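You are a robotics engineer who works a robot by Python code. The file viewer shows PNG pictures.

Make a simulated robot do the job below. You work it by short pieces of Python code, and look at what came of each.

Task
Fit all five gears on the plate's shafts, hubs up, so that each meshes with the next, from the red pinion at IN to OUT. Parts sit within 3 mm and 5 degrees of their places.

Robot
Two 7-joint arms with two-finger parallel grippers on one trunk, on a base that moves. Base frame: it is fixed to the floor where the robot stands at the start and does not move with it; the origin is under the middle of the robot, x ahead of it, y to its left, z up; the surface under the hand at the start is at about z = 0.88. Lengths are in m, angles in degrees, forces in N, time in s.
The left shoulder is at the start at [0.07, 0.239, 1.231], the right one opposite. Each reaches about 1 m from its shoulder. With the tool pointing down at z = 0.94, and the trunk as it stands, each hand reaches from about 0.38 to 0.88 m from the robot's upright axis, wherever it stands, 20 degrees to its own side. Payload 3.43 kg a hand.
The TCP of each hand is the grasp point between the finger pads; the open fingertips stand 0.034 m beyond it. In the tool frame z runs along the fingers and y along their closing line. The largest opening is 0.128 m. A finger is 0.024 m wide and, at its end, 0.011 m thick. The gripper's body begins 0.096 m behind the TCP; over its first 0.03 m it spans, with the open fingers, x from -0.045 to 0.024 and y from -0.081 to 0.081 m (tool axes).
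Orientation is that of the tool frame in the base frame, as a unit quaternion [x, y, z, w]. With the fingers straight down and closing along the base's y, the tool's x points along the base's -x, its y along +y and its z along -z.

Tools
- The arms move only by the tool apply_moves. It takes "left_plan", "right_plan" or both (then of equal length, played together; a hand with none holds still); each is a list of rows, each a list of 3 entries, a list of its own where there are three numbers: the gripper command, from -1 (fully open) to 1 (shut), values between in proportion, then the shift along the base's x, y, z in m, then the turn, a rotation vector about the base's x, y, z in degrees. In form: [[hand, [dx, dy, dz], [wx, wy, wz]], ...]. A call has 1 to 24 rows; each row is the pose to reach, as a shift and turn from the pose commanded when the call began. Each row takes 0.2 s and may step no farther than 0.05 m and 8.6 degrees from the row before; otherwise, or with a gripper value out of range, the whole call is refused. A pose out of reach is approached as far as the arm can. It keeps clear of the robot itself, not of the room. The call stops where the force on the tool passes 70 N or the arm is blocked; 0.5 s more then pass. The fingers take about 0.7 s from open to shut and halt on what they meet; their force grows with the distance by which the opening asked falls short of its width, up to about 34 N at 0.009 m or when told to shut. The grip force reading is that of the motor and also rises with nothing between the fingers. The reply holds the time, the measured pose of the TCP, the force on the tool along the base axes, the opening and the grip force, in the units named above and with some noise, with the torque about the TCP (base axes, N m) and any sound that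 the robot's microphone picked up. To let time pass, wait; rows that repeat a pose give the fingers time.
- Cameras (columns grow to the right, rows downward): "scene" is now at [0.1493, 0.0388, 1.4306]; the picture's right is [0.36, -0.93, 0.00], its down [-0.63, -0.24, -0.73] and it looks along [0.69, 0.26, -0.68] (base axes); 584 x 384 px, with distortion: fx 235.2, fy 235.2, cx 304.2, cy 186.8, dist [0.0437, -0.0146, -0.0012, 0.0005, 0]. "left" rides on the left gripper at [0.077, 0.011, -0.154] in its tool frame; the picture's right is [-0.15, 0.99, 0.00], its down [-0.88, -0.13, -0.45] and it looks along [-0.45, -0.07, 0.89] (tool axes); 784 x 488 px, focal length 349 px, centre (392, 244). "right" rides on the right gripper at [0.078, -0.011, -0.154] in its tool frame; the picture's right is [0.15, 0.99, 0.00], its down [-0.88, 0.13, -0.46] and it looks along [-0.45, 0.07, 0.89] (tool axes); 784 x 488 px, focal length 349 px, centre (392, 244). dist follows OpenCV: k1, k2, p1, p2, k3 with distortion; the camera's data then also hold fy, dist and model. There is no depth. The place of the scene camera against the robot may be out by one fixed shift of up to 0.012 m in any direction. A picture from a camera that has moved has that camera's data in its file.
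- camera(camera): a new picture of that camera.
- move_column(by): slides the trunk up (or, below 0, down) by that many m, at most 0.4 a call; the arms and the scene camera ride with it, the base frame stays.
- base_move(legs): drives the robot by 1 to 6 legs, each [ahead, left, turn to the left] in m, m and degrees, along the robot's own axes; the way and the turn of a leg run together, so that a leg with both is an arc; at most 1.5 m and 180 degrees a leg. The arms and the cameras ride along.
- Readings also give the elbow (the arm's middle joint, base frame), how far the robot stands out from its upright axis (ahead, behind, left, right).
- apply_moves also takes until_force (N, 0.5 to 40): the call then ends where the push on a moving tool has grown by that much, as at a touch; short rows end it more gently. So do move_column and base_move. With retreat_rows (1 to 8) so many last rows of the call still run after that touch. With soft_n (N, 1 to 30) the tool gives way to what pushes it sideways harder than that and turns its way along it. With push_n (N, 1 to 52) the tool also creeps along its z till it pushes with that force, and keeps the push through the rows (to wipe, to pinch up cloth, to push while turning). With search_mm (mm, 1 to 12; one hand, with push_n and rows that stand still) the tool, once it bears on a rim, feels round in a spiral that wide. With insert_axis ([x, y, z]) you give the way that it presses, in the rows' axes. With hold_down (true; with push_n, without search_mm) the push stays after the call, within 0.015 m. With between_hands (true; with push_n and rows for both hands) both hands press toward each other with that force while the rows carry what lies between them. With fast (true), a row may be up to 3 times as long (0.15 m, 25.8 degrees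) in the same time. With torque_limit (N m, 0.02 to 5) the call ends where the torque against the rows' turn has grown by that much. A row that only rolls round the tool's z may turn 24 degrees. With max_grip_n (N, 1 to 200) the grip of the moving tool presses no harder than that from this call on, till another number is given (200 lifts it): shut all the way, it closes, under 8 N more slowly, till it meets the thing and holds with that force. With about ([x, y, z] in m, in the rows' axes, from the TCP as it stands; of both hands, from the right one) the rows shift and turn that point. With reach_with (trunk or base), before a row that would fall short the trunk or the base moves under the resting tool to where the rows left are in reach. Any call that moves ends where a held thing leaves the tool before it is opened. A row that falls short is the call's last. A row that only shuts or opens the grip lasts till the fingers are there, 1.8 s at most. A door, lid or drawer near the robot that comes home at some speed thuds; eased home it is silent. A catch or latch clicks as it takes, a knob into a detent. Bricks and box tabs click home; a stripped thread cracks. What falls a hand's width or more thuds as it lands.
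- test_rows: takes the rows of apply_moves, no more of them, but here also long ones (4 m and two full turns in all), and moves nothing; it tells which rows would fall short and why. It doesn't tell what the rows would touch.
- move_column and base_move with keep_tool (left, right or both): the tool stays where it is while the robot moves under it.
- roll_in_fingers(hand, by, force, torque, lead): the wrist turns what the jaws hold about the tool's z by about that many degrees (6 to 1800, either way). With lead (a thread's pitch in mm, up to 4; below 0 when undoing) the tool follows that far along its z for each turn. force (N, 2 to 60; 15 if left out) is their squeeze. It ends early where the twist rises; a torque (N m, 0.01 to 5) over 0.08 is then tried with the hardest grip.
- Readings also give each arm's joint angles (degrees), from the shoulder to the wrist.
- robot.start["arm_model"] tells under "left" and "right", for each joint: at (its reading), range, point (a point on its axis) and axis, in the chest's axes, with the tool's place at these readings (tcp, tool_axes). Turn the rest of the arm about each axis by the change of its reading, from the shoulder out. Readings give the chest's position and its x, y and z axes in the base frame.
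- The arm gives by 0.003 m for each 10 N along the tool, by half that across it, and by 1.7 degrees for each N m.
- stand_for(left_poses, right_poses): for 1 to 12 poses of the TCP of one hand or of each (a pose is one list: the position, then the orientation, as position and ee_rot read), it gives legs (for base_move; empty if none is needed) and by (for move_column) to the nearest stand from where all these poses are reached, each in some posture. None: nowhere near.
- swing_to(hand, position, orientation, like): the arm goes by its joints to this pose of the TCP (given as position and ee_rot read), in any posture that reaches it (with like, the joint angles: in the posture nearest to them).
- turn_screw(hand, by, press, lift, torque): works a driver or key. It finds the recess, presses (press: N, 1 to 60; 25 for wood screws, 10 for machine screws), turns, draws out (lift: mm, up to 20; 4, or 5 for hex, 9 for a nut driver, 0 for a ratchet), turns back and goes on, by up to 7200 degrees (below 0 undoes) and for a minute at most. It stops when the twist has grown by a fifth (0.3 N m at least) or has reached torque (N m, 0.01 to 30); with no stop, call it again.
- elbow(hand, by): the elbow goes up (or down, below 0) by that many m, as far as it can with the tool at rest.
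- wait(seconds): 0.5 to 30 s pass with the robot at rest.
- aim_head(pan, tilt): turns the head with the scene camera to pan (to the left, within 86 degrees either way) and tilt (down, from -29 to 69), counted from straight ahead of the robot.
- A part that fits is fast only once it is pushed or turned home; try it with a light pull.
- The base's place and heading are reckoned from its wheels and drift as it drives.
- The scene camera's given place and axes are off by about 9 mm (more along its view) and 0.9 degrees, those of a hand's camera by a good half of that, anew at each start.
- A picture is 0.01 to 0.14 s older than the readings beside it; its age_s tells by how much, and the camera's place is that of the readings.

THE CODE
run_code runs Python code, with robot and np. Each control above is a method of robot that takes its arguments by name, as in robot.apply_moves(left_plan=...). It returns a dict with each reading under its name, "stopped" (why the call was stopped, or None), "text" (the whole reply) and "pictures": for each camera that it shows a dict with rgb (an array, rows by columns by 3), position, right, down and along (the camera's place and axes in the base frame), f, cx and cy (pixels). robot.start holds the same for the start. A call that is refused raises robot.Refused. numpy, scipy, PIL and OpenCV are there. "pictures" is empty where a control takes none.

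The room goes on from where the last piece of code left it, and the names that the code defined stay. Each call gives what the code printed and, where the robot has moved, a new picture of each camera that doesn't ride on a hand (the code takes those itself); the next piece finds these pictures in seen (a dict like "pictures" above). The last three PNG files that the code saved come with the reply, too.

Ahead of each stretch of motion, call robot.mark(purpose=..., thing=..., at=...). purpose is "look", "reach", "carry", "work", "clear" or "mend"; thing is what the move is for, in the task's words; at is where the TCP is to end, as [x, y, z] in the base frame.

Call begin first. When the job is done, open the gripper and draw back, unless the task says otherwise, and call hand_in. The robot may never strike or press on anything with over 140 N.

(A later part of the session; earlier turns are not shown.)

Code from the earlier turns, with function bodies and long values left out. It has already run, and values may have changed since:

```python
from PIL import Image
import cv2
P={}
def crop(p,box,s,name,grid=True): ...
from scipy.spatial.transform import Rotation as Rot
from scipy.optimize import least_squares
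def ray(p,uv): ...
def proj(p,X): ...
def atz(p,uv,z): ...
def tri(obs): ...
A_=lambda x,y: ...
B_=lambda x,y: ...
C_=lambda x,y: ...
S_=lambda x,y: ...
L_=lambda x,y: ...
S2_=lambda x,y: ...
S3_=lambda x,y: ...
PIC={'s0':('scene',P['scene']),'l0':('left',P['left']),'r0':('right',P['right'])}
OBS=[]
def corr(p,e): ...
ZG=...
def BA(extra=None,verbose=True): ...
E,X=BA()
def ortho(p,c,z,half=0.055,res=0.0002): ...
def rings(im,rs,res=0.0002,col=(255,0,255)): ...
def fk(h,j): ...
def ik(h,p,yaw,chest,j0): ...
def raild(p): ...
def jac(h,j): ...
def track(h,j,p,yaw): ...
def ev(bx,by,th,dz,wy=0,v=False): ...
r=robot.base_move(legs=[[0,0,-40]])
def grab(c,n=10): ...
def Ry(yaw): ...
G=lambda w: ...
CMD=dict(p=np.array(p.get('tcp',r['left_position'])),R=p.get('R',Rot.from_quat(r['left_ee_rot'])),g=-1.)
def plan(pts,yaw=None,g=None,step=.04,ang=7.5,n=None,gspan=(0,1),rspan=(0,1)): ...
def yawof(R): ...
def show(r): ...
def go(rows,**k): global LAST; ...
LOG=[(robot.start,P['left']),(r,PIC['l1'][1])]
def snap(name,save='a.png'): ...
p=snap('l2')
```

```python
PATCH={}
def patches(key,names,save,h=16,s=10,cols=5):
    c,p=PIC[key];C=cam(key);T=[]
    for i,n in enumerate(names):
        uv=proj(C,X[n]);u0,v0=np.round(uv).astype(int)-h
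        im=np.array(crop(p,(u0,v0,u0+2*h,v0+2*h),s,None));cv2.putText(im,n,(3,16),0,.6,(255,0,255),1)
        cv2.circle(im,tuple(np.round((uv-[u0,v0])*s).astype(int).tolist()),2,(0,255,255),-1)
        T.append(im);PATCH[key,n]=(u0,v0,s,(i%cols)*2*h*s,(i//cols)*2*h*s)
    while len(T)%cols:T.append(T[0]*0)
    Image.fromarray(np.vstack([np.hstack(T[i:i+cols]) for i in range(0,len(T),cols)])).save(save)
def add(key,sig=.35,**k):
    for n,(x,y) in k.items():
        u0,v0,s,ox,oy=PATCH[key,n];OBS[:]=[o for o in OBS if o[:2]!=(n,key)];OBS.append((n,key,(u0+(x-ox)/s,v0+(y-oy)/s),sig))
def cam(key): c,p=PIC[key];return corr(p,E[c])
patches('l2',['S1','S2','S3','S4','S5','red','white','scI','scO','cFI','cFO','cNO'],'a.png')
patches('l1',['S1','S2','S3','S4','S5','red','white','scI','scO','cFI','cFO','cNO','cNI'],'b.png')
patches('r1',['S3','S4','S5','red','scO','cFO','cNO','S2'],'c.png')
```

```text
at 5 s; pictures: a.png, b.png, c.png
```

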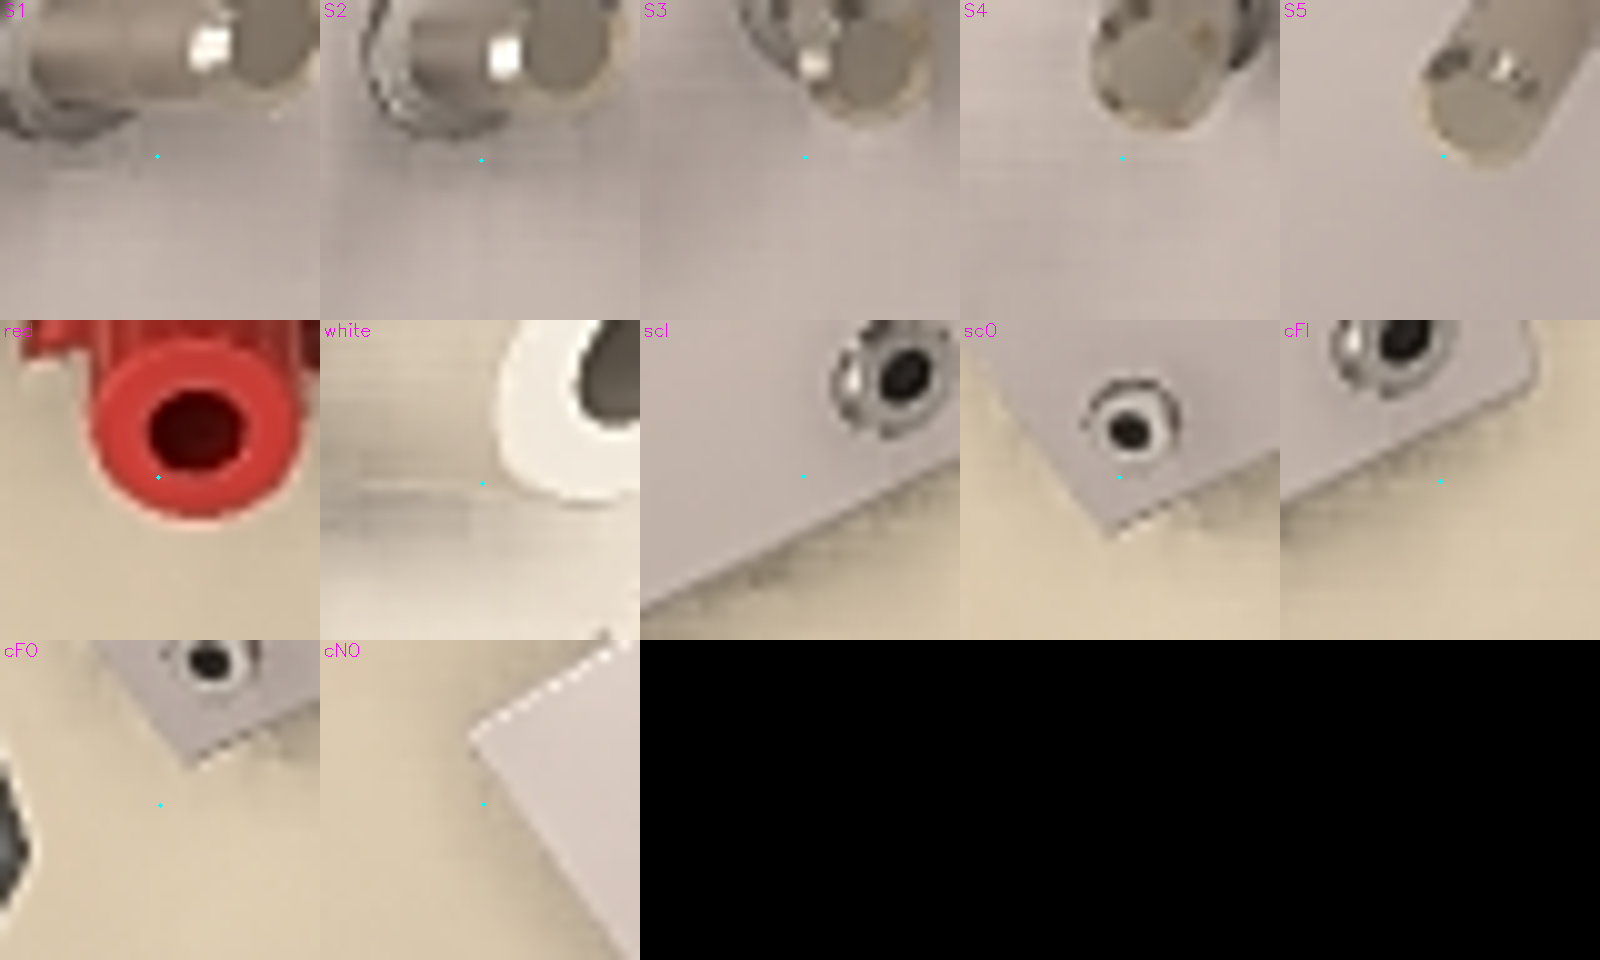

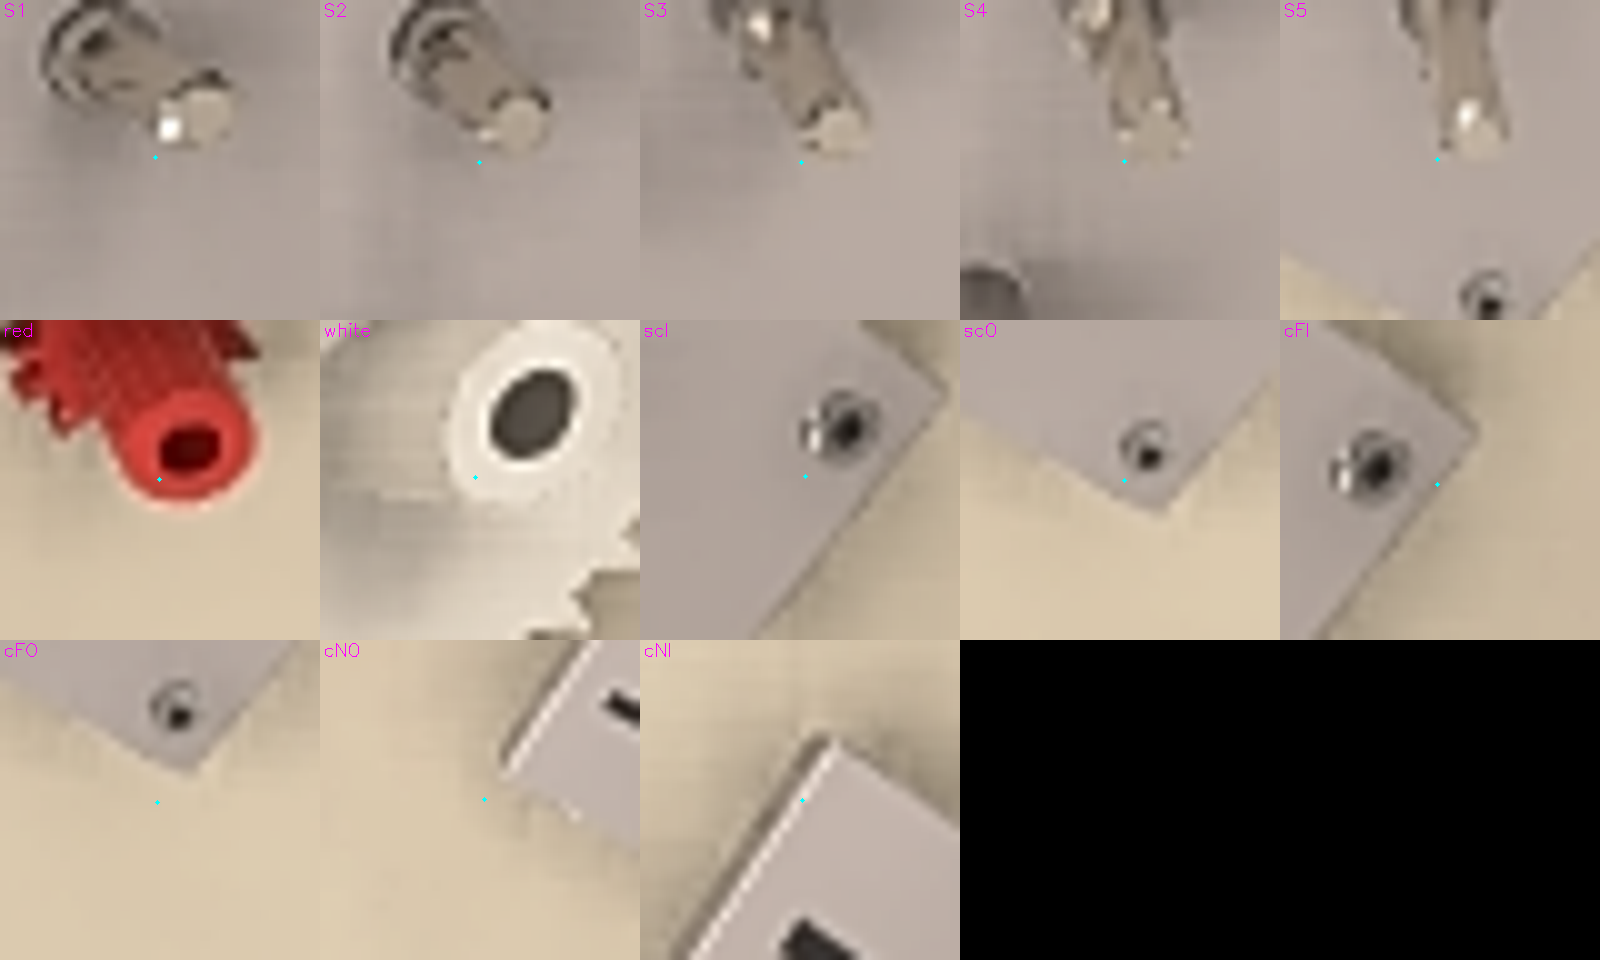

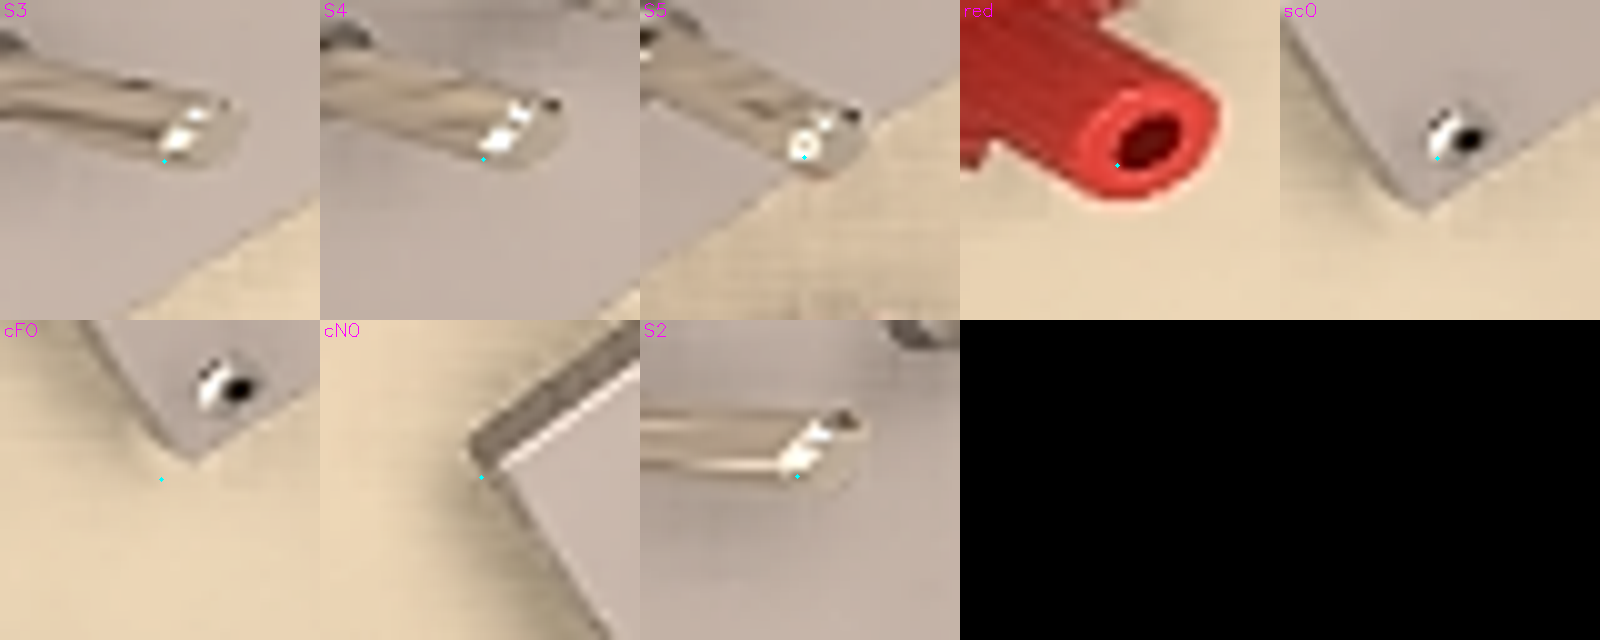

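```python
add('l2',S1=(268,46),S2=(568,52),S3=(870,68),S4=(1160,72),S5=(1480,116),red=(197,431),white=(625,373),scI=(904,376),scO=(1130,430),cFI=(1541,388),cFO=(188,768),cNO=(468,739))
add('l1',S1=(206,112),S2=(520,123),S3=(840,131),S4=(1153,135),S5=(1475,138),red=(189,449),white=(533,414),scI=(848,428),scO=(1149,455),cFI=(1481,432),cFO=(190,777),cNO=(504,773),cNI=(834,739))
add('r1',sig=.5,S3=(210,137),S4=(533,137),S5=(836,144),red=(1149,143),scO=(1467,139),cFO=(192,464),cNO=(497,468),S2=(832,455))
OBS[:]=[(n,k,uv,(.8 if n[0]=='S' else .5)) if k[1:]=='0' else (n,k,uv,s) for n,k,uv,s in OBS]
TOBS=[]  # (tool point fn, uv, sigma)
def mount():
    T=[];M=[]
    for rr,pp in LOG:
        R=Rot.from_quat(rr['left_ee_rot']);T.append(R.inv().apply(pp['position']-rr['left_position']));M.append(R.inv().apply([pp['right'],pp['down'],pp['along']]))
    M=np.mean(M,0);return dict(position=np.mean(T,0),right=M[0],down=M[1],along=M[2],f=349.,cx=392.,cy=244.),np.std(T,0)
PE={}
def cam(key):
    c,p=PIC[key];q=corr(p,E[c]+PE.get(key,np.zeros(6)))
    return odo(q,OD) if key[1:]=='0' else q
def odo(q,o):
    R=Rot.from_euler('z',o[2]).as_matrix();q=dict(q);q['position']=R@q['position']+[o[0],o[1],0]
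    for k in ['right','down','along']:q[k]=R@q[k]
    return q
def BA(verbose=True,ps=.0005,rs=.08):
    global E,X,PE,OD,TP
    names=sorted({o[0] for o in OBS}); zs=sorted({ZG.get(n,n) for n in names}); cams=['scene','left','right'];keys=sorted({o[1] for o in OBS})
    GR={k:([names.index(o[0]) for o in OBS if o[1]==k],np.array([o[2] for o in OBS if o[1]==k]),np.array([o[3] for o in OBS if o[1]==k])) for k in keys}
    n0=18+3+4+6*len(keys);zi=[zs.index(ZG.get(n,n)) for n in names];MT=mount()[0]
    def un(x):
        return {c:x[6*i:6*i+6] for i,c in enumerate(cams)},x[18:21],x[21:25],{k:x[25+6*i:31+6*i] for i,k in enumerate(keys)},np.c_[x[n0+len(zs):].reshape(-1,2),x[n0:n0+len(zs)][zi]]
    def res(x):
        E,od,tp,pe,XX=un(x);r=[]
        for k in keys:
            c,p=PIC[k];C=corr(p,E[c]+pe[k]);C=odo(C,od) if k[1:]=='0' else C
            i,uv,s=GR[k];r.append(((proj(C,XX[i])-uv)/s[:,None]).ravel())
        CT=corr(MT,E['left'])
        for f,uv,s in TOBS: r.append((proj(CT,f(tp))-uv)/s)
        for k in keys: r.append(pe[k]/np.r_[[ps]*3,[np.radians(rs)]*3])
        r.append(E['scene']/np.r_[[.008]*3,[np.radians(.6)]*3]);r.append(od/[.003,.003,.01]);r.append(tp/[.002,.002,.001,.001])
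        for c in cams[1:]: r.append(E[c]/np.r_[[.003,.003,.004],[np.radians(.35)]*3])
        return np.concatenate(r)
    z0=[np.mean([X[n][2] for n in names if ZG.get(n,n)==z]) for z in zs]
    s=least_squares(res,np.r_[np.zeros(n0),z0,np.ravel([X[n][:2] for n in names])],x_scale=.01)
    E,OD,TP,PE,XX=un(s.x);X.update(zip(names,XX)); sd=np.sqrt(np.diag(np.linalg.inv(s.jac.T@s.jac))); Es,_,_,_,Xs=un(sd)
    if verbose:
        print('cost',2*s.cost,len(s.fun)-len(s.x),'odo',OD,'tp',TP)
        for c in ['left']: print(c,E[c][:3]*1e3,np.degrees(E[c][3:]),'sd',Es[c][:3]*1e3,np.degrees(Es[c][3:]))
        for i,n in enumerate(names): print(n,X[n],(Xs[i]*1e3).round(1))
        i=0
        for k in keys:
            if k[0]=='l':print(k,(PE[k][:3]*1e3).round(1),np.degrees(PE[k][3:]).round(2))
            for a,sg in zip(GR[k][0],GR[k][2]):
                if np.abs(s.fun[i:i+2]).max()>2.2: print('res',k,names[a],s.fun[i:i+2]*sg)
                i+=2
        print('tool res',s.fun[i:i+2*len(TOBS)].round(1))
        print([round(1e3*np.linalg.norm((X[f'S{i}']-X[f'S{i+1}'])[:2]),1) for i in range(1,5)])
BA()
p=PIC['l2'][1]
Image.fromarray(np.hstack([np.array(crop(p,(235,210,305,280),10,None)),np.array(crop(p,(495,170,565,240),10,None))])).save('a.png')
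CT=corr(mount()[0],E['left'])
print(proj(CT,[[x,y,.034] for y in(-.064,.064) for x in (.012,-.012)]))
```

```text
cost 50.28349128981832 111 odo [-0.0007  0.0001  0.0033] tp [-0. -0.  0. -0.]
left [-3.4495 -2.7304  6.9569] [-0.1229  0.1597  0.5234] sd [1.6759 1.7611 2.5275] [0.1328 0.1358 0.1734]
S1 [0.6572 0.1767 0.9432] [1.6 1.5 3.1]
S2 [0.6463 0.1251 0.9432] [1.6 1.6 3.1]
S3 [0.6776 0.0785 0.9549] [1.7 1.6 3.1]
S4 [0.6631 0.0292 0.9668] [1.7 1.7 3. ]
S5 [ 0.6929 -0.0267  0.9789] [1.7 1.8 3. ]
blue [0.5722 0.3396 0.9274] [1.8 1.6 3.1]
cFI [0.7157 0.2292 0.8999] [1.8 1.6 3.1]
cFO [ 0.7718 -0.0865  0.8999] [2.1 2.  3.1]
cNI [0.5683 0.2025 0.8999] [1.6 1.5 3.1]
cNO [ 0.6245 -0.1125  0.8999] [1.9 1.9 3.1]
green [0.4999 0.4496 0.9274] [2.  1.8 3.1]
red [0.8156 0.0092 0.9274] [2.  1.9 3.1]
scI [0.7068 0.2161 0.9032] [1.7 1.6 3.2]
scO [ 0.7591 -0.0772  0.9032] [2.  2.  3.2]
white [0.7161 0.3168 0.9274] [1.8 1.6 3.1]
yellow [0.6652 0.5156 0.9274] [2.2 1.9 3.1]
l0 [-0.  -0.1 -0. ] [ 0.04 -0.01  0.02]
l1 [-0.1 -0.   0.1] [-0.02 -0.06  0.01]
l2 [-0.   0.1  0. ] [-0.03  0.07  0.  ]
tool res []
[np.float64(52.8), np.float64(56.1), np.float64(51.4), np.float64(63.4)]
[[278.4914 216.6792]
 [290.6841 253.8589]
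 [509.8283 182.3694]
 [509.8047 222.9733]]
at 5 s; pictures: a.png
```

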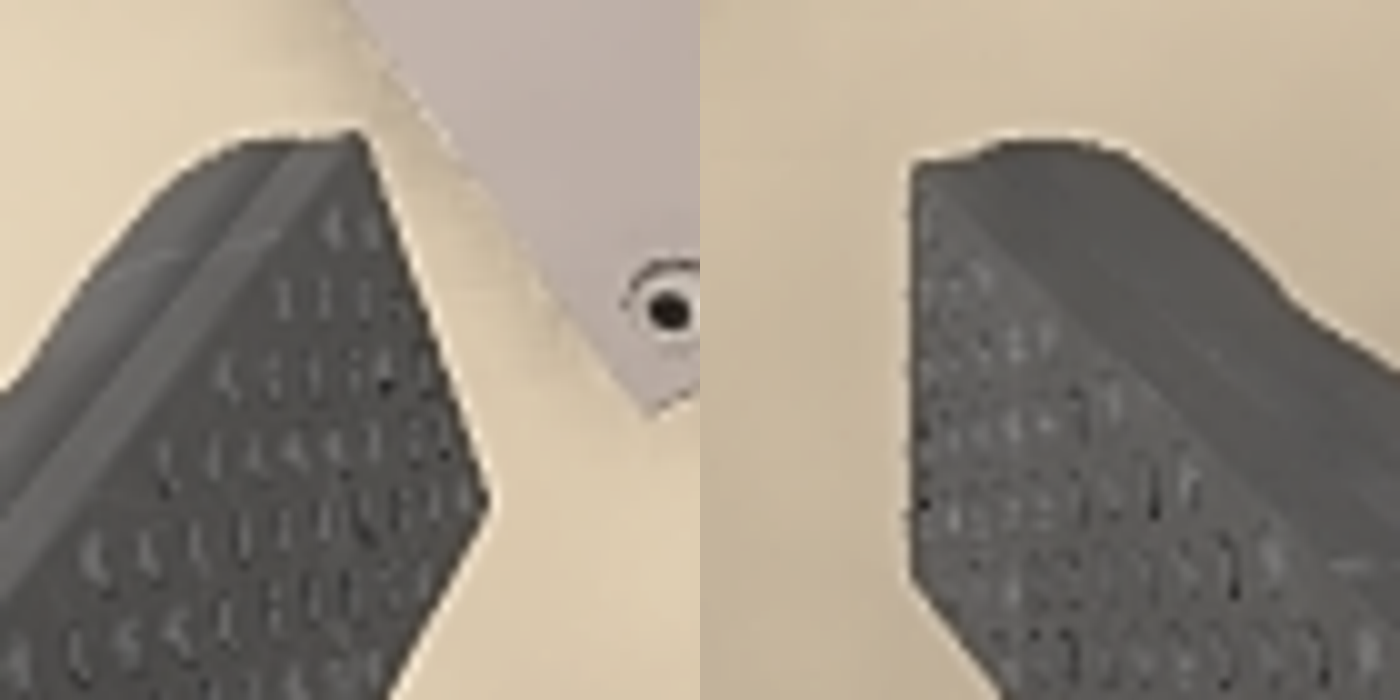

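```python
for sx,sy,uv in [(1,-1,(271.2,222.7)),(-1,-1,(284.2,260.3)),(1,1,(516.2,186.0)),(-1,1,(516.2,227.9))]:
    TOBS.append((lambda tp,sx=sx,sy=sy:np.array([sx*(.012+tp[2])+tp[3],sy*(.064+tp[0]),.034+tp[1]]),np.array(uv),.6))
BA()
robot.mark(purpose='reach',thing='red pinion',at=[*X['red'][:2],.945])
go(plan([[X['red'][0]-.015,X['red'][1],1.035],[*X['red'][:2],.99]],10,G(.055)));p=snap('l3')
```

```text
cost 54.99465930244117 119 odo [-0.0002  0.0008  0.003 ] tp [ 0.0026 -0.0017  0.0001 -0.0004]
left [-2.8644 -4.7115  9.0644] [-0.1061  0.1115  0.5594] sd [0.5035 1.1067 2.2675] [0.1266 0.1278 0.1075]
S1 [0.6566 0.1773 0.9406] [1.3 0.8 2.7]
S2 [0.6457 0.1257 0.9406] [1.3 0.7 2.7]
S3 [0.6769 0.0792 0.9522] [1.3 0.7 2.7]
S4 [0.6625 0.0299 0.9641] [1.3 0.8 2.7]
S5 [ 0.6922 -0.026   0.9762] [1.4 0.9 2.7]
blue [0.5718 0.3403 0.9248] [1.5 1.1 2.7]
cFI [0.7151 0.2298 0.8972] [1.5 0.9 2.7]
cFO [ 0.771  -0.0859  0.8972] [1.7 1.1 2.7]
cNI [0.5678 0.2032 0.8972] [1.3 0.9 2.7]
cNO [ 0.6237 -0.1118  0.8972] [1.4 1.1 2.7]
green [0.4996 0.4504 0.9248] [1.6 1.4 2.7]
red [0.8148 0.0098 0.9248] [1.7 0.9 2.7]
scI [0.7063 0.2166 0.9005] [1.4 0.9 2.8]
scO [ 0.7583 -0.0766  0.9005] [1.7 1.1 2.8]
white [0.7156 0.3173 0.9248] [1.5 1.1 2.7]
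yellow [0.6648 0.5161 0.9248] [1.8 1.5 2.7]
l0 [-0.  -0.1 -0. ] [ 0.04 -0.01  0.01]
l1 [-0.1 -0.   0.1] [-0.02 -0.07  0.01]
l2 [0.  0.1 0. ] [-0.03  0.08  0.  ]
tool res [ 0.1 -0.4  0.   0.1  0.3  0.3 -0.3 -0.2]
[np.float64(52.8), np.float64(56.0), np.float64(51.3), np.float64(63.4)]
t 6.9 stop None p [0.8155, 0.0115, 0.9909] yaw 10.0 z [0.002 0.   ] F [-0.8, 0.0, 0.3] T [0.0, 0.01, 0.02] w 0.0543 0.1 j [-52.3, 129.4, 24.1, 84.0, -59.9, 60.6, -118.4] el [0.5999, 0.2347, 1.3788] chest [0.0059, -0.0022, 1.2302]
at 7 s; pictures: scene, a.png
```

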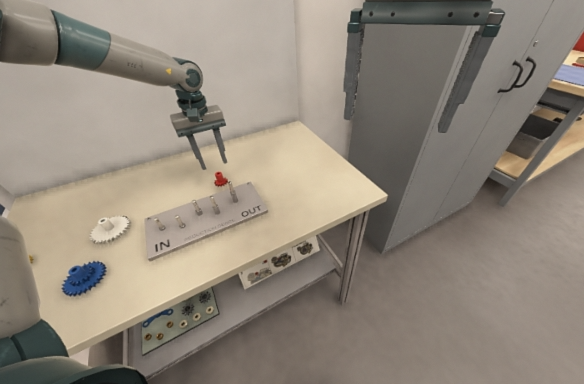

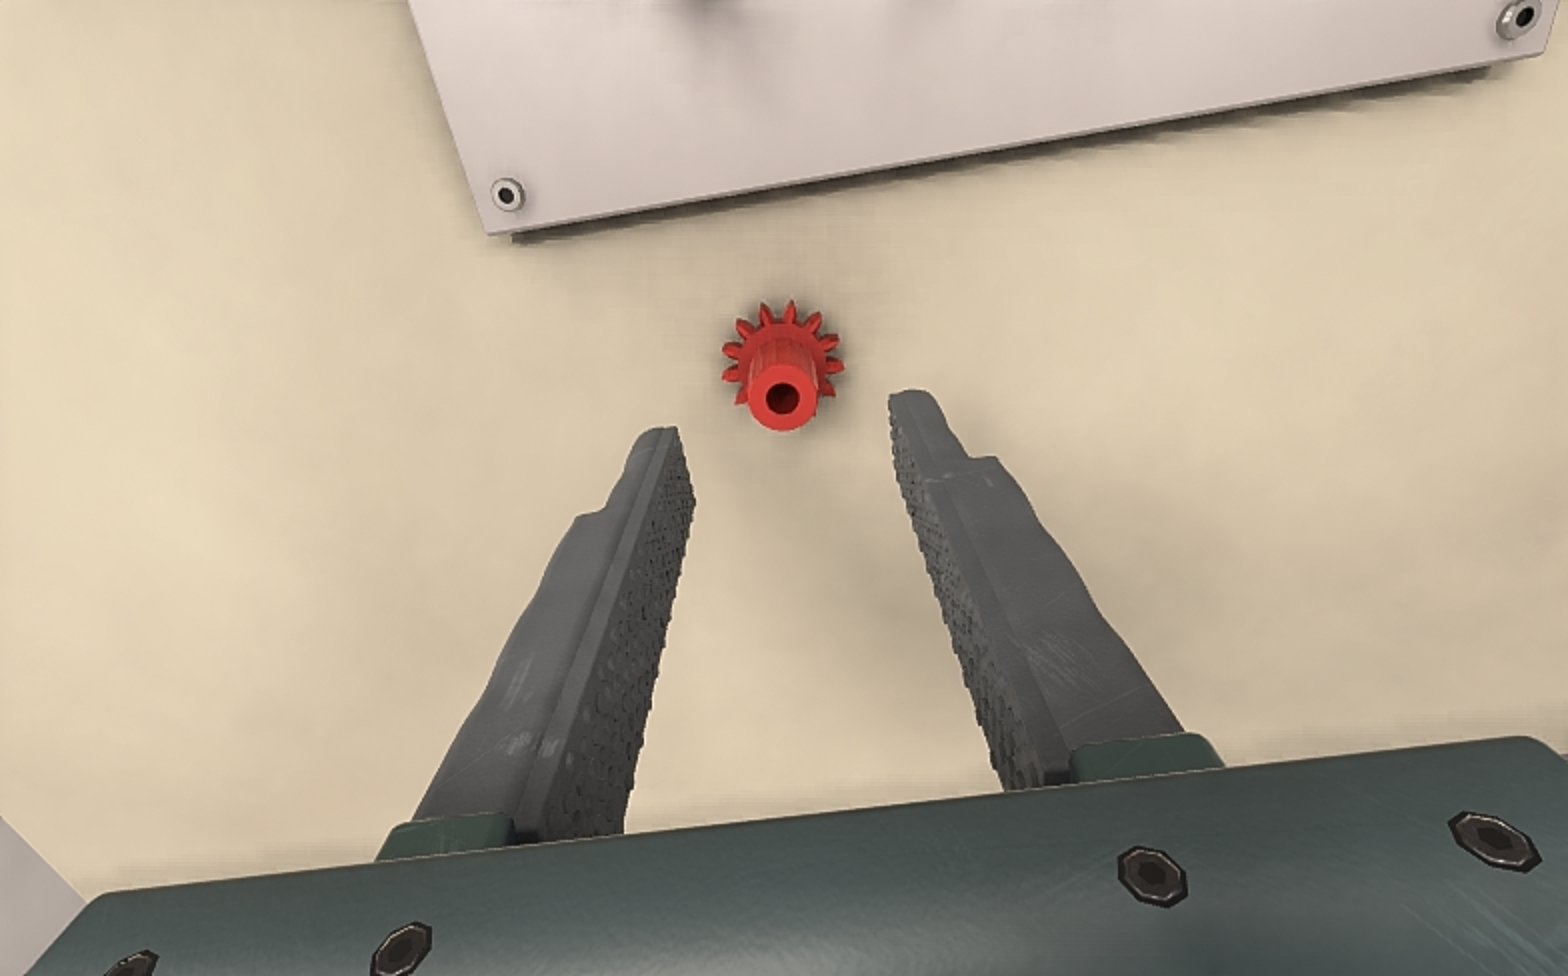

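```python
patches('l3',['red','scI','scO','cFI','cFO'],'a.png')
Image.fromarray(np.hstack([np.array(crop(p,(300,200,370,270),10,None)),np.array(crop(p,(420,180,490,250),10,None))])).save('b.png')
C=cam('l3')
Image.fromarray(np.hstack([rings(ortho(C,X['red'],z,.0275,.0001),[.005,.011,.0224],.0001) for z in (.9248,.890,.880)])).save('c.png')
```

```text
at 7 s; pictures: a.png, b.png, c.png
```

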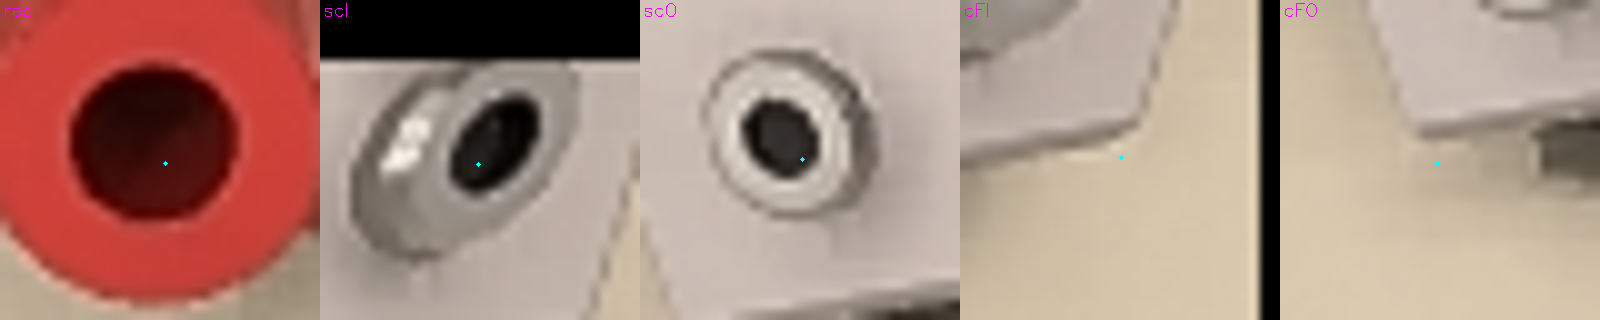

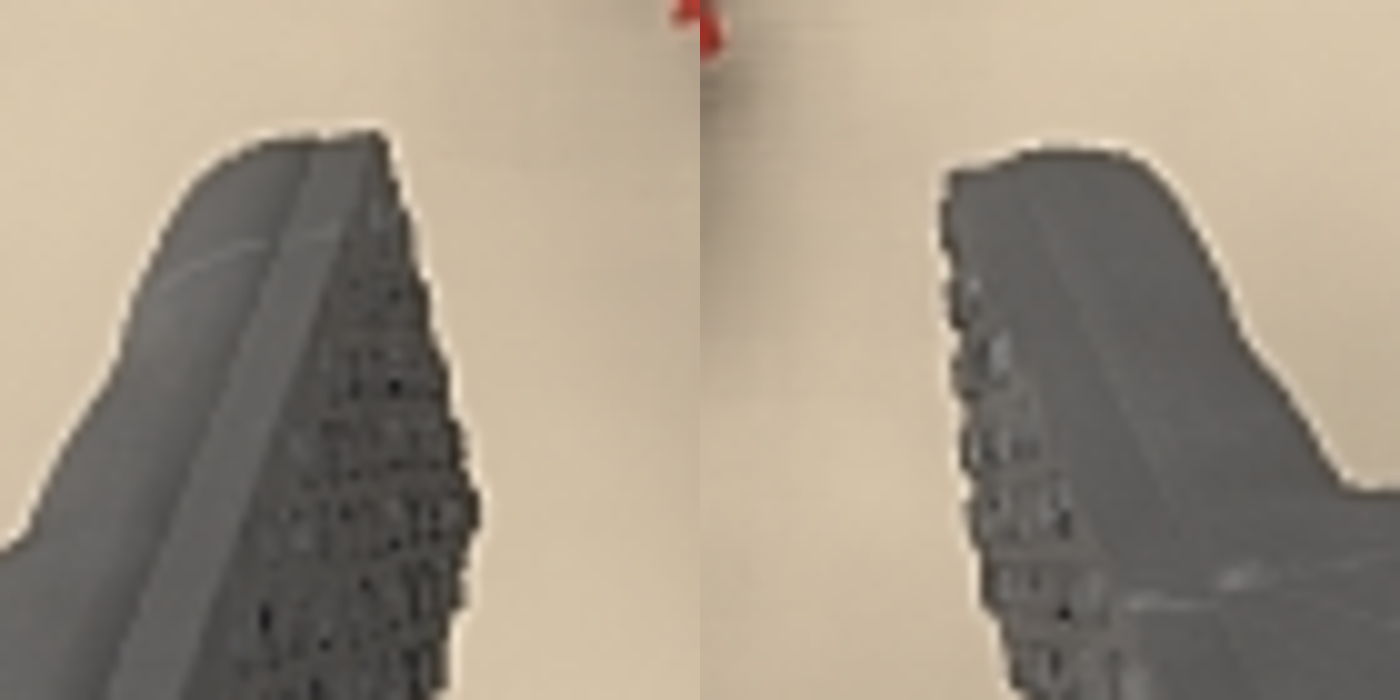

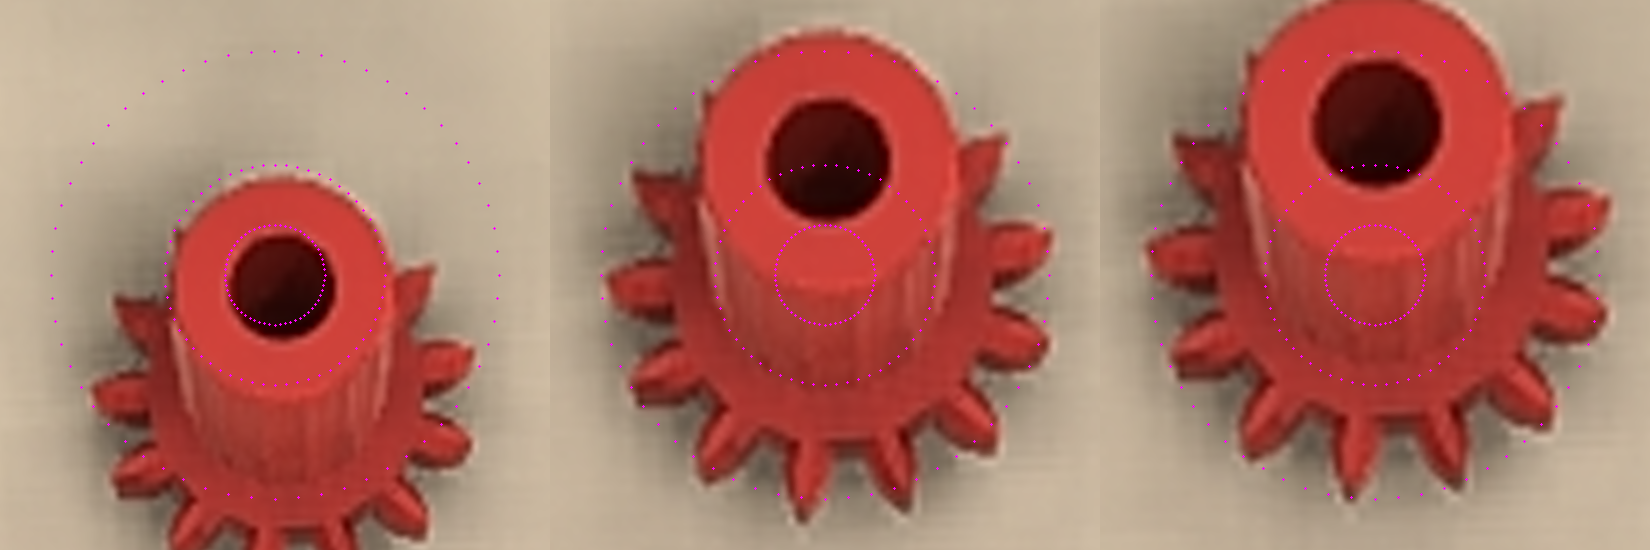

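```python
add('l3',red=(154,142),scI=(495,143),scO=(781,139));add('l3',sig=.6,cFI=(1140,118),cFO=(1415,133))
for sx,sy,uv in [(1,-1,(338.3,212.9)),(1,1,(445.0,196.9))]:
    TOBS.append((lambda tp,sx=sx,sy=sy:np.array([sx*(.012+tp[2])+tp[3],sy*(.0272+tp[0]),.034+tp[1]]),np.array(uv),.6))
BA();print(mount());print(CMD['p'])
def tool(key):
    "tool pose from the picture's camera pose"
    p=PIC[key][1];m=corr(mount()[0],np.zeros(6));q=corr(p,np.zeros(6))
    R=np.array([q['right'],q['down'],q['along']]).T@np.array([m['right'],m['down'],m['along']])
    return q['position']-R@m['position'],R
for k in ['l1','l2','l3']: t,R=tool(k);print(k,t,R[:,2],yawof(Rot.from_matrix(R)))
```

```text
cost 65.50488076018391 133 odo [0.0001 0.0002 0.0022] tp [ 0.0014 -0.0027 -0.0001 -0.0002]
left [-2.4742 -4.6093 11.3091] [-0.0742  0.0654  0.5452] sd [0.3922 1.0567 1.671 ] [0.1025 0.1068 0.1001]
S1 [0.6569 0.1766 0.9398] [0.9 0.6 2. ]
S2 [0.646  0.1251 0.9398] [0.9 0.5 2. ]
S3 [0.6771 0.0787 0.9514] [0.9 0.5 2.1]
S4 [0.6627 0.0296 0.9632] [0.9 0.5 2.1]
S5 [ 0.6924 -0.0262  0.9752] [1.  0.6 2.1]
blue [0.5724 0.3392 0.924 ] [1.2 1.  2. ]
cFI [0.7149 0.2286 0.8968] [1.  0.6 2. ]
cFO [ 0.7705 -0.0859  0.8968] [1.1 0.7 2. ]
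cNI [0.5683 0.2024 0.8968] [1.  0.7 2. ]
cNO [ 0.6239 -0.1117  0.8968] [1.1 0.8 2. ]
green [0.5005 0.4491 0.924 ] [1.4 1.1 2. ]
red [0.8143 0.0094 0.924 ] [1.1 0.5 2. ]
scI [0.7066 0.2159 0.8995] [0.9 0.6 2. ]
scO [ 0.7583 -0.0768  0.8995] [1.1 0.7 2. ]
white [0.7157 0.316  0.924 ] [1.  0.8 2. ]
yellow [0.6653 0.5143 0.924 ] [1.5 1.2 2. ]
l0 [-0.  -0.1 -0. ] [ 0.04 -0.01  0.01]
l1 [-0.  -0.   0.1] [-0.03 -0.06  0.02]
l2 [-0.3  0.  -0.5] [0.01 0.05 0.01]
l3 [0.1 0.1 0.4] [-0.03  0.01 -0.02]
tool res [ 0.4 -0.1  0.3  0.2  0.2  0.4 -0.3 -0.3 -0.5 -0.2  0.2 -0.1]
[np.float64(52.6), np.float64(55.9), np.float64(51.2), np.float64(63.2)]
({'position': array([ 0.0775,  0.0123, -0.1544]), 'right': array([-0.1463,  0.9892, -0.0001]), 'down': array([-0.8806, -0.1303, -0.4556]), 'along': array([-0.4507, -0.0665,  0.8902]), 'f': 349.0, 'cx': 392.0, 'cy': 244.0}, array([0.0008, 0.0006, 0.0008]))
[0.8148 0.0098 0.99  ]
l1 [0.5173 0.0726 1.2609] [-0.0021  0.002  -1.    ] -39.89082246089363
l2 [0.7003 0.0425 1.09  ] [-0.0007 -0.0054 -1.    ] -7.976915115151932
l3 [0.8155 0.0107 0.9914] [ 0.0022  0.0006 -1.    ] 9.864592708904079
at 7 s; pictures: none, as the robot has not moved
```

```python
def sync(key):
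    t,R=tool(key);CMD['p']=t.copy();CMD['R']=Rot.from_matrix(R)
sync('l3')
robot.mark(purpose='reach',thing='red pinion',at=[*X['red'][:2],.940])
rows=plan([[*X['red'][:2],.940]],10,G(.04),step=.02)
rows+= [[1.,rows[-1][1],rows[-1][2]]]
go(rows);p=snap('l4');print(tool('l4'))
```

```text
t 8.3 stop None p [0.8128, 0.0093, 0.9413] yaw 9.9 z [-0.002  0.002] F [0.3, 0.3, -0.4] T [-0.01, -0.01, 0.01] w 0.0207 33.8 j [-58.0, 129.9, 24.2, 83.5, -60.5, 55.6, -118.0] el [0.6097, 0.2176, 1.3574] chest [0.006, -0.0021, 1.2302]
(array([0.8139, 0.0098, 0.9407]), array([[-0.9847, -0.1741, -0.0037],
       [-0.1741,  0.9847,  0.0018],
       [ 0.0033,  0.0024, -1.    ]]))
at 8 s; pictures: scene, a.png
```

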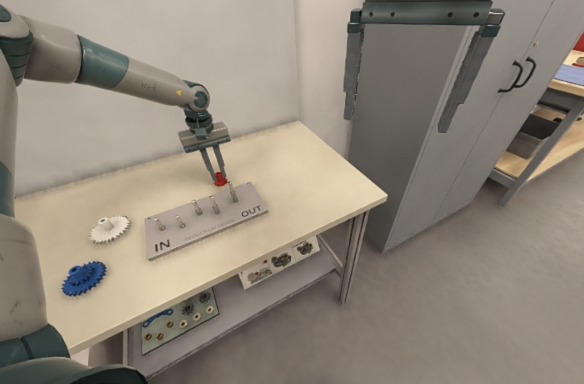

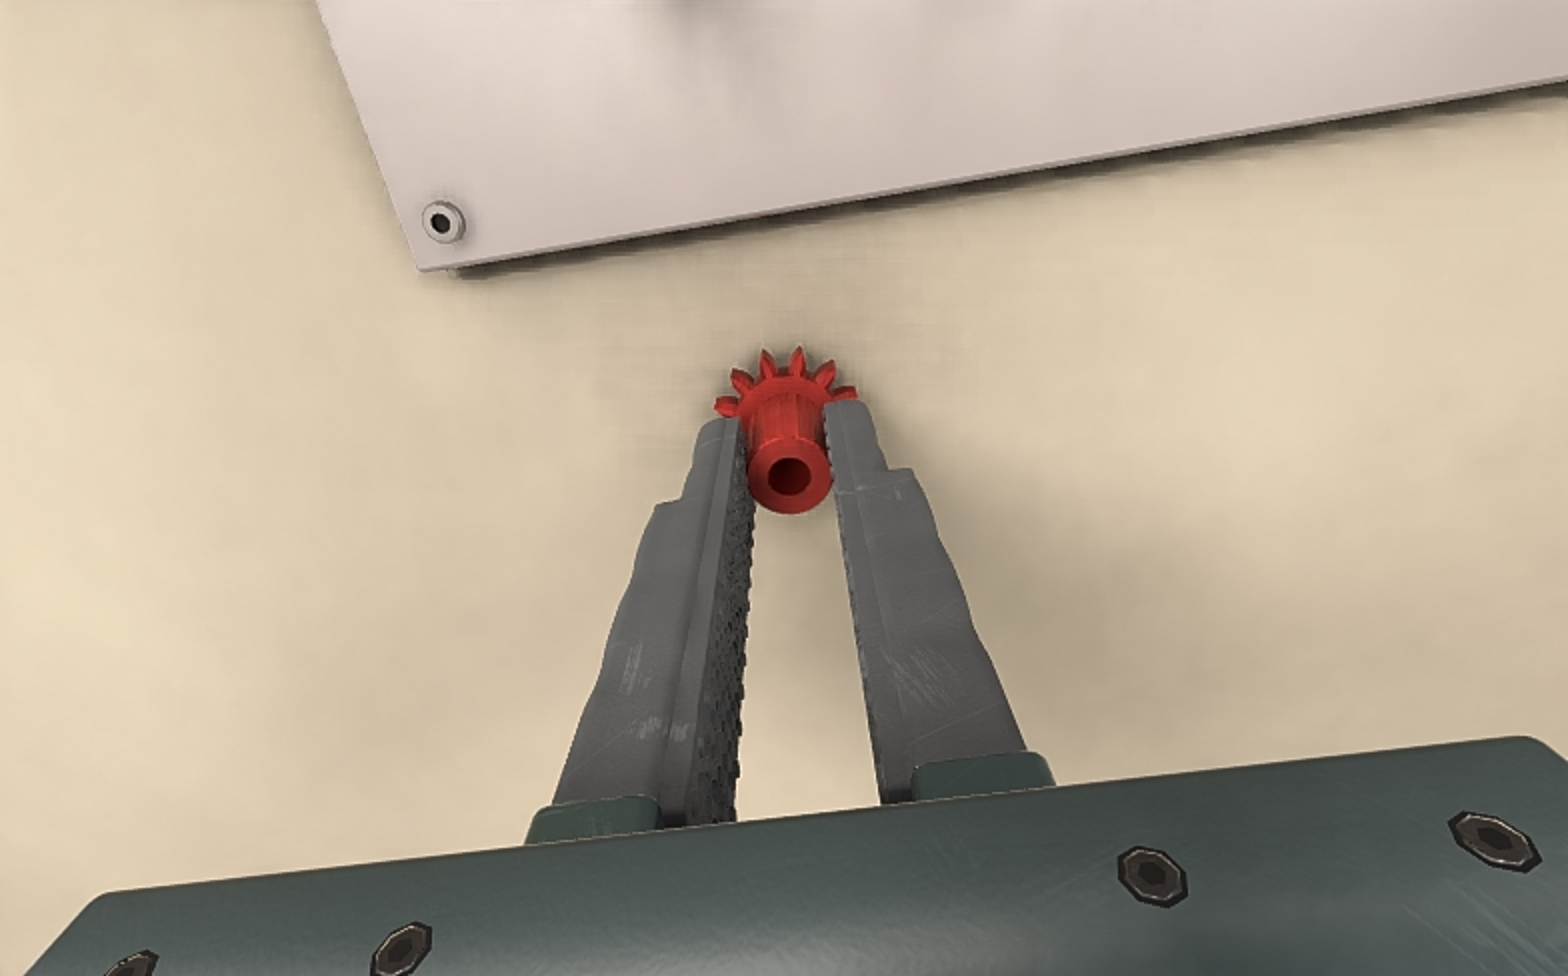

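```python
def blob(p,uv,h=16):
    "centre of the dark bore near uv"
    u0,v0=np.round(uv).astype(int)-h;s=8
    a=np.array(crop(p,(u0,v0,u0+2*h,v0+2*h),s,None)).max(2).astype(float);c=h*s
    lo=np.median(a[c-12:c+12,c-12:c+12]);hi=np.percentile(a,70)
    for it in range(2):
        n,lab=cv2.connectedComponents((a<(lo+hi)/2).astype('u1'));m=(lab==lab[c,c]).astype('u1')
        ring=(cv2.dilate(m,np.ones((33,33)))>0)&~(cv2.dilate(m,np.ones((17,17)))>0);hi=np.median(a[ring]);lo=np.median(a[m>0])
    ct=max(cv2.findContours(m,cv2.RETR_EXTERNAL,cv2.CHAIN_APPROX_NONE)[0],key=len);(x,y),ax,_=cv2.fitEllipse(ct)
    return np.array([u0+(x+.5)/s,v0+(y+.5)/s]),np.array(ax)/s
def auto(key,names,sig=.3):
    for n in names:
        uv0=proj(cam(key),X[n])
        if not(12<uv0[0]<772 and 12<uv0[1]<476): print(n,'out');continue
        uv,ax=blob(PIC[key][1],uv0);print(n,uv,uv-uv0,ax);OBS[:]=[o for o in OBS if o[:2]!=(n,key)];OBS.append((n,key,tuple(uv),sig))
auto('l4',['scO'])
uv,ax=blob(p,(395,238),18);print(uv,ax,atz(cam('l4'),uv,X['red'][2]))
robot.mark(purpose='carry',thing='red pinion',at=[*X['S1'][:2],.962])
go(plan([[*X['red'][:2],1.035],[*X['S1'][:2],1.035],[*X['S1'][:2],1.012]],10));p=snap('l5')
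print(blob(p,(395,238),18),tool('l5'))
patches('l5',['S2','S3','S4','S5','scI','white','cFI'],'b.png')
```

```text
scO [220.2937 111.7315] [-0.3403  1.2831] [ 8.5833 10.7575]
[390.3013 241.3764] [22.3439 31.1196] [0.8167 0.0077 0.924 ]
t 11.0 stop None p [0.6555, 0.1751, 1.0111] yaw 9.9 z [-0.002  0.002] F [0.0, -0.1, 0.1] T [-0.04, 0.02, 0.0] w 0.0207 33.9 j [6.5, 110.1, -21.2, 120.0, -78.9, 68.2, -107.3] el [0.4798, 0.4441, 1.3684] chest [0.0053, -0.001, 1.2317]
(array([390.1468, 241.7029]), array([23.9108, 30.4307])) (array([0.6551, 0.1759, 1.0112]), array([[-0.9852, -0.1712, -0.0043],
       [-0.1712,  0.9852,  0.0014],
       [ 0.004 ,  0.0021, -1.    ]]))
at 11 s; pictures: scene, a.png, b.png
```

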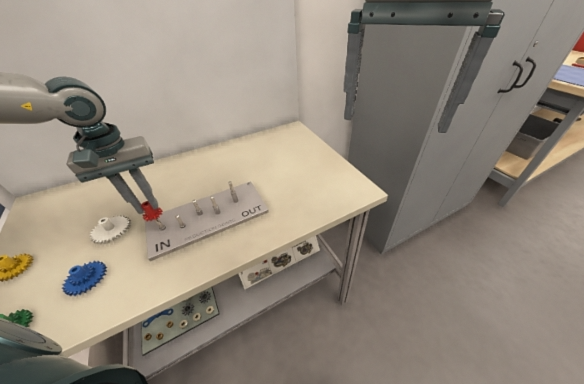

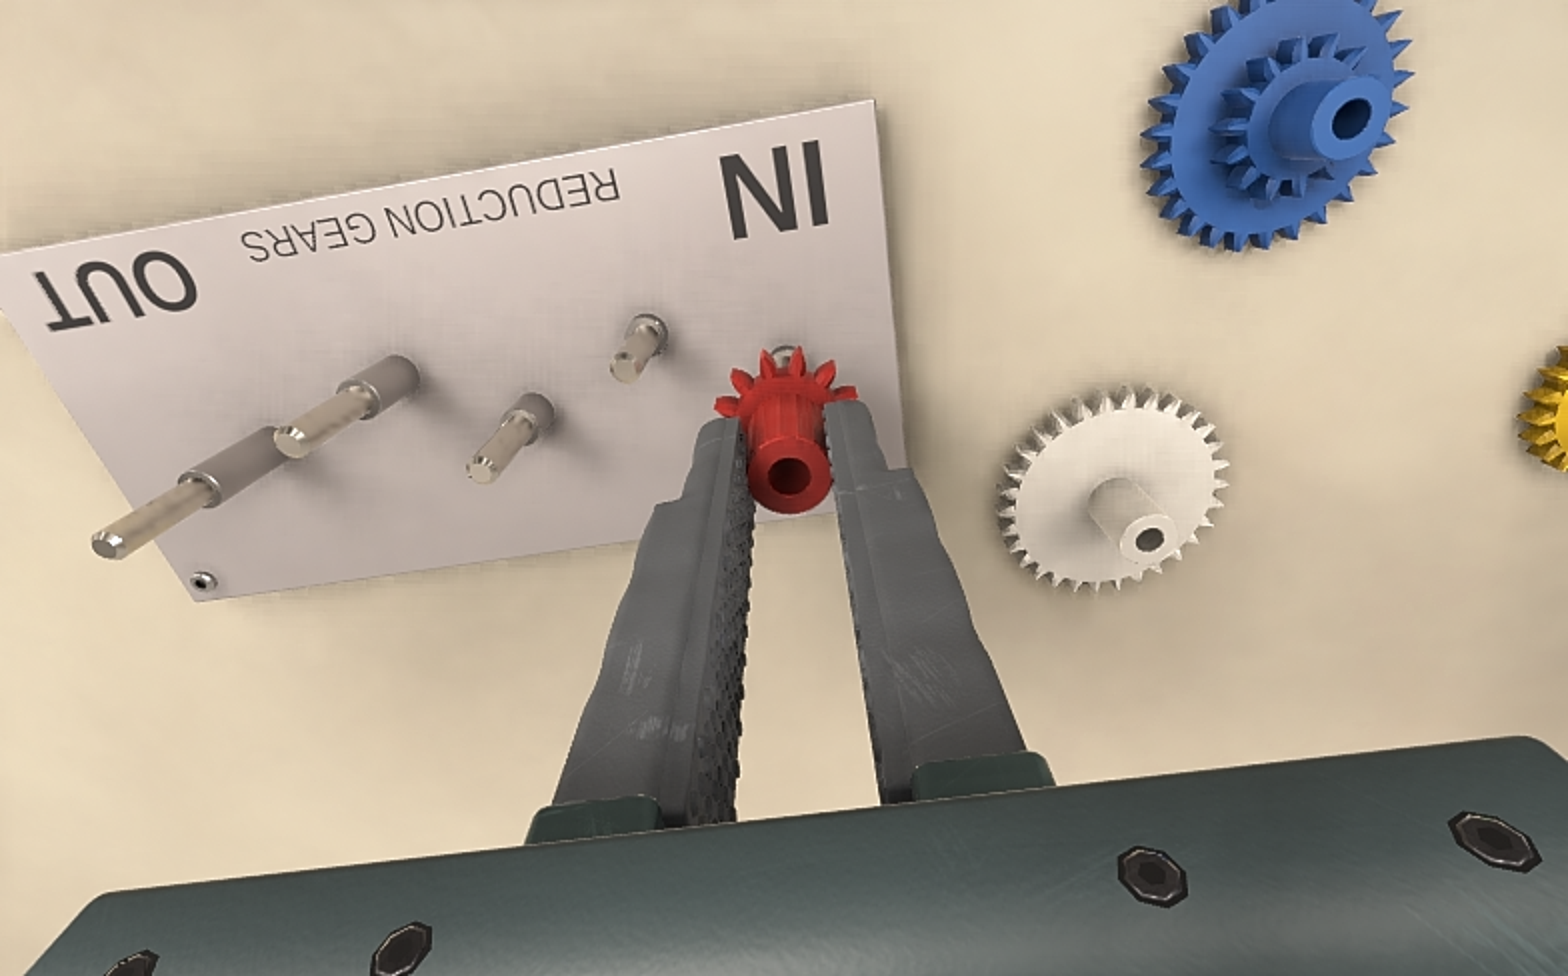

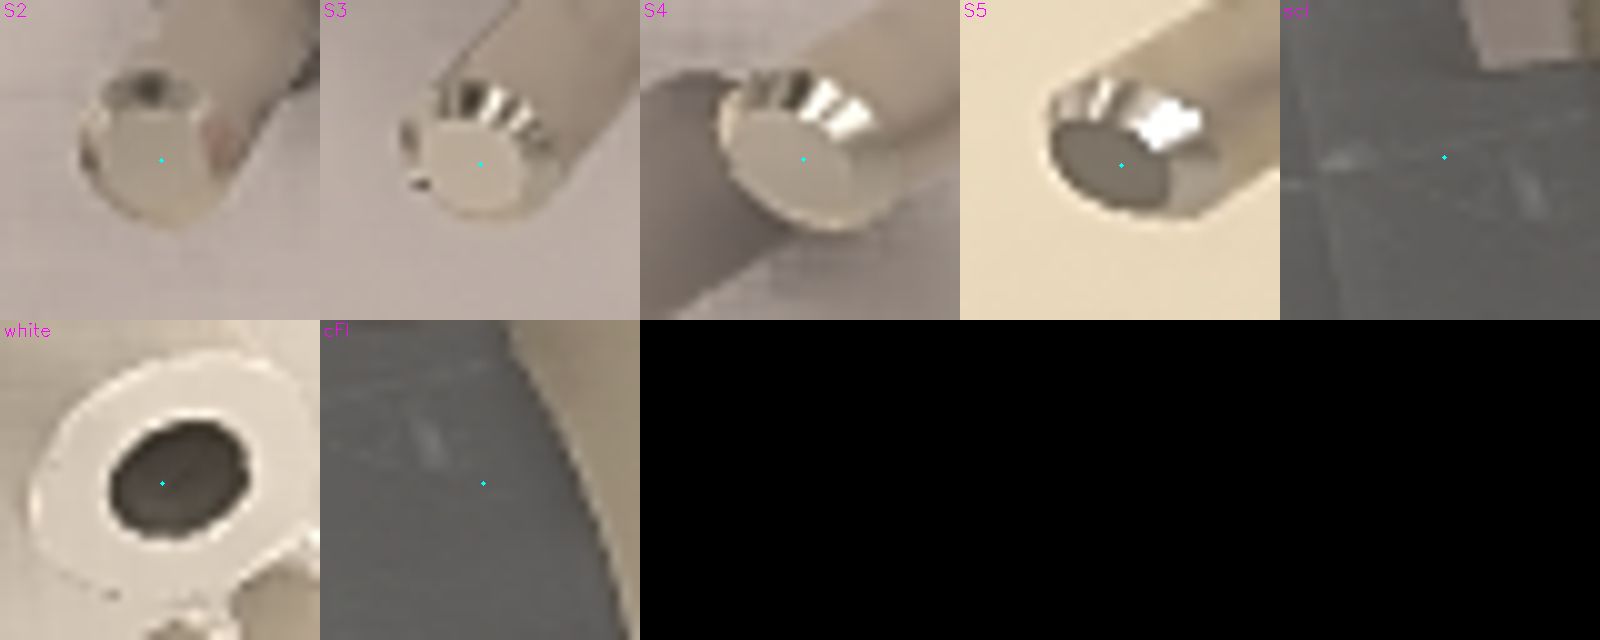

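```python
add('l5',S2=(153,158),S3=(470,165),S4=(793,163),S5=(1111,164))
auto('l5',['white','blue'])
patches('l5',['scO','cFO','cNI','blue'],'a.png')
crop(p,(355,168,435,263),12,'b.png')
```

```text
white [574.962  269.9691] [ 1.7785 -0.3209] [10.9028 14.5607]
blue [675.8029  59.4213] [ 1.578  -1.4682] [15.7372 23.5095]
at 11 s; pictures: a.png, b.png
```

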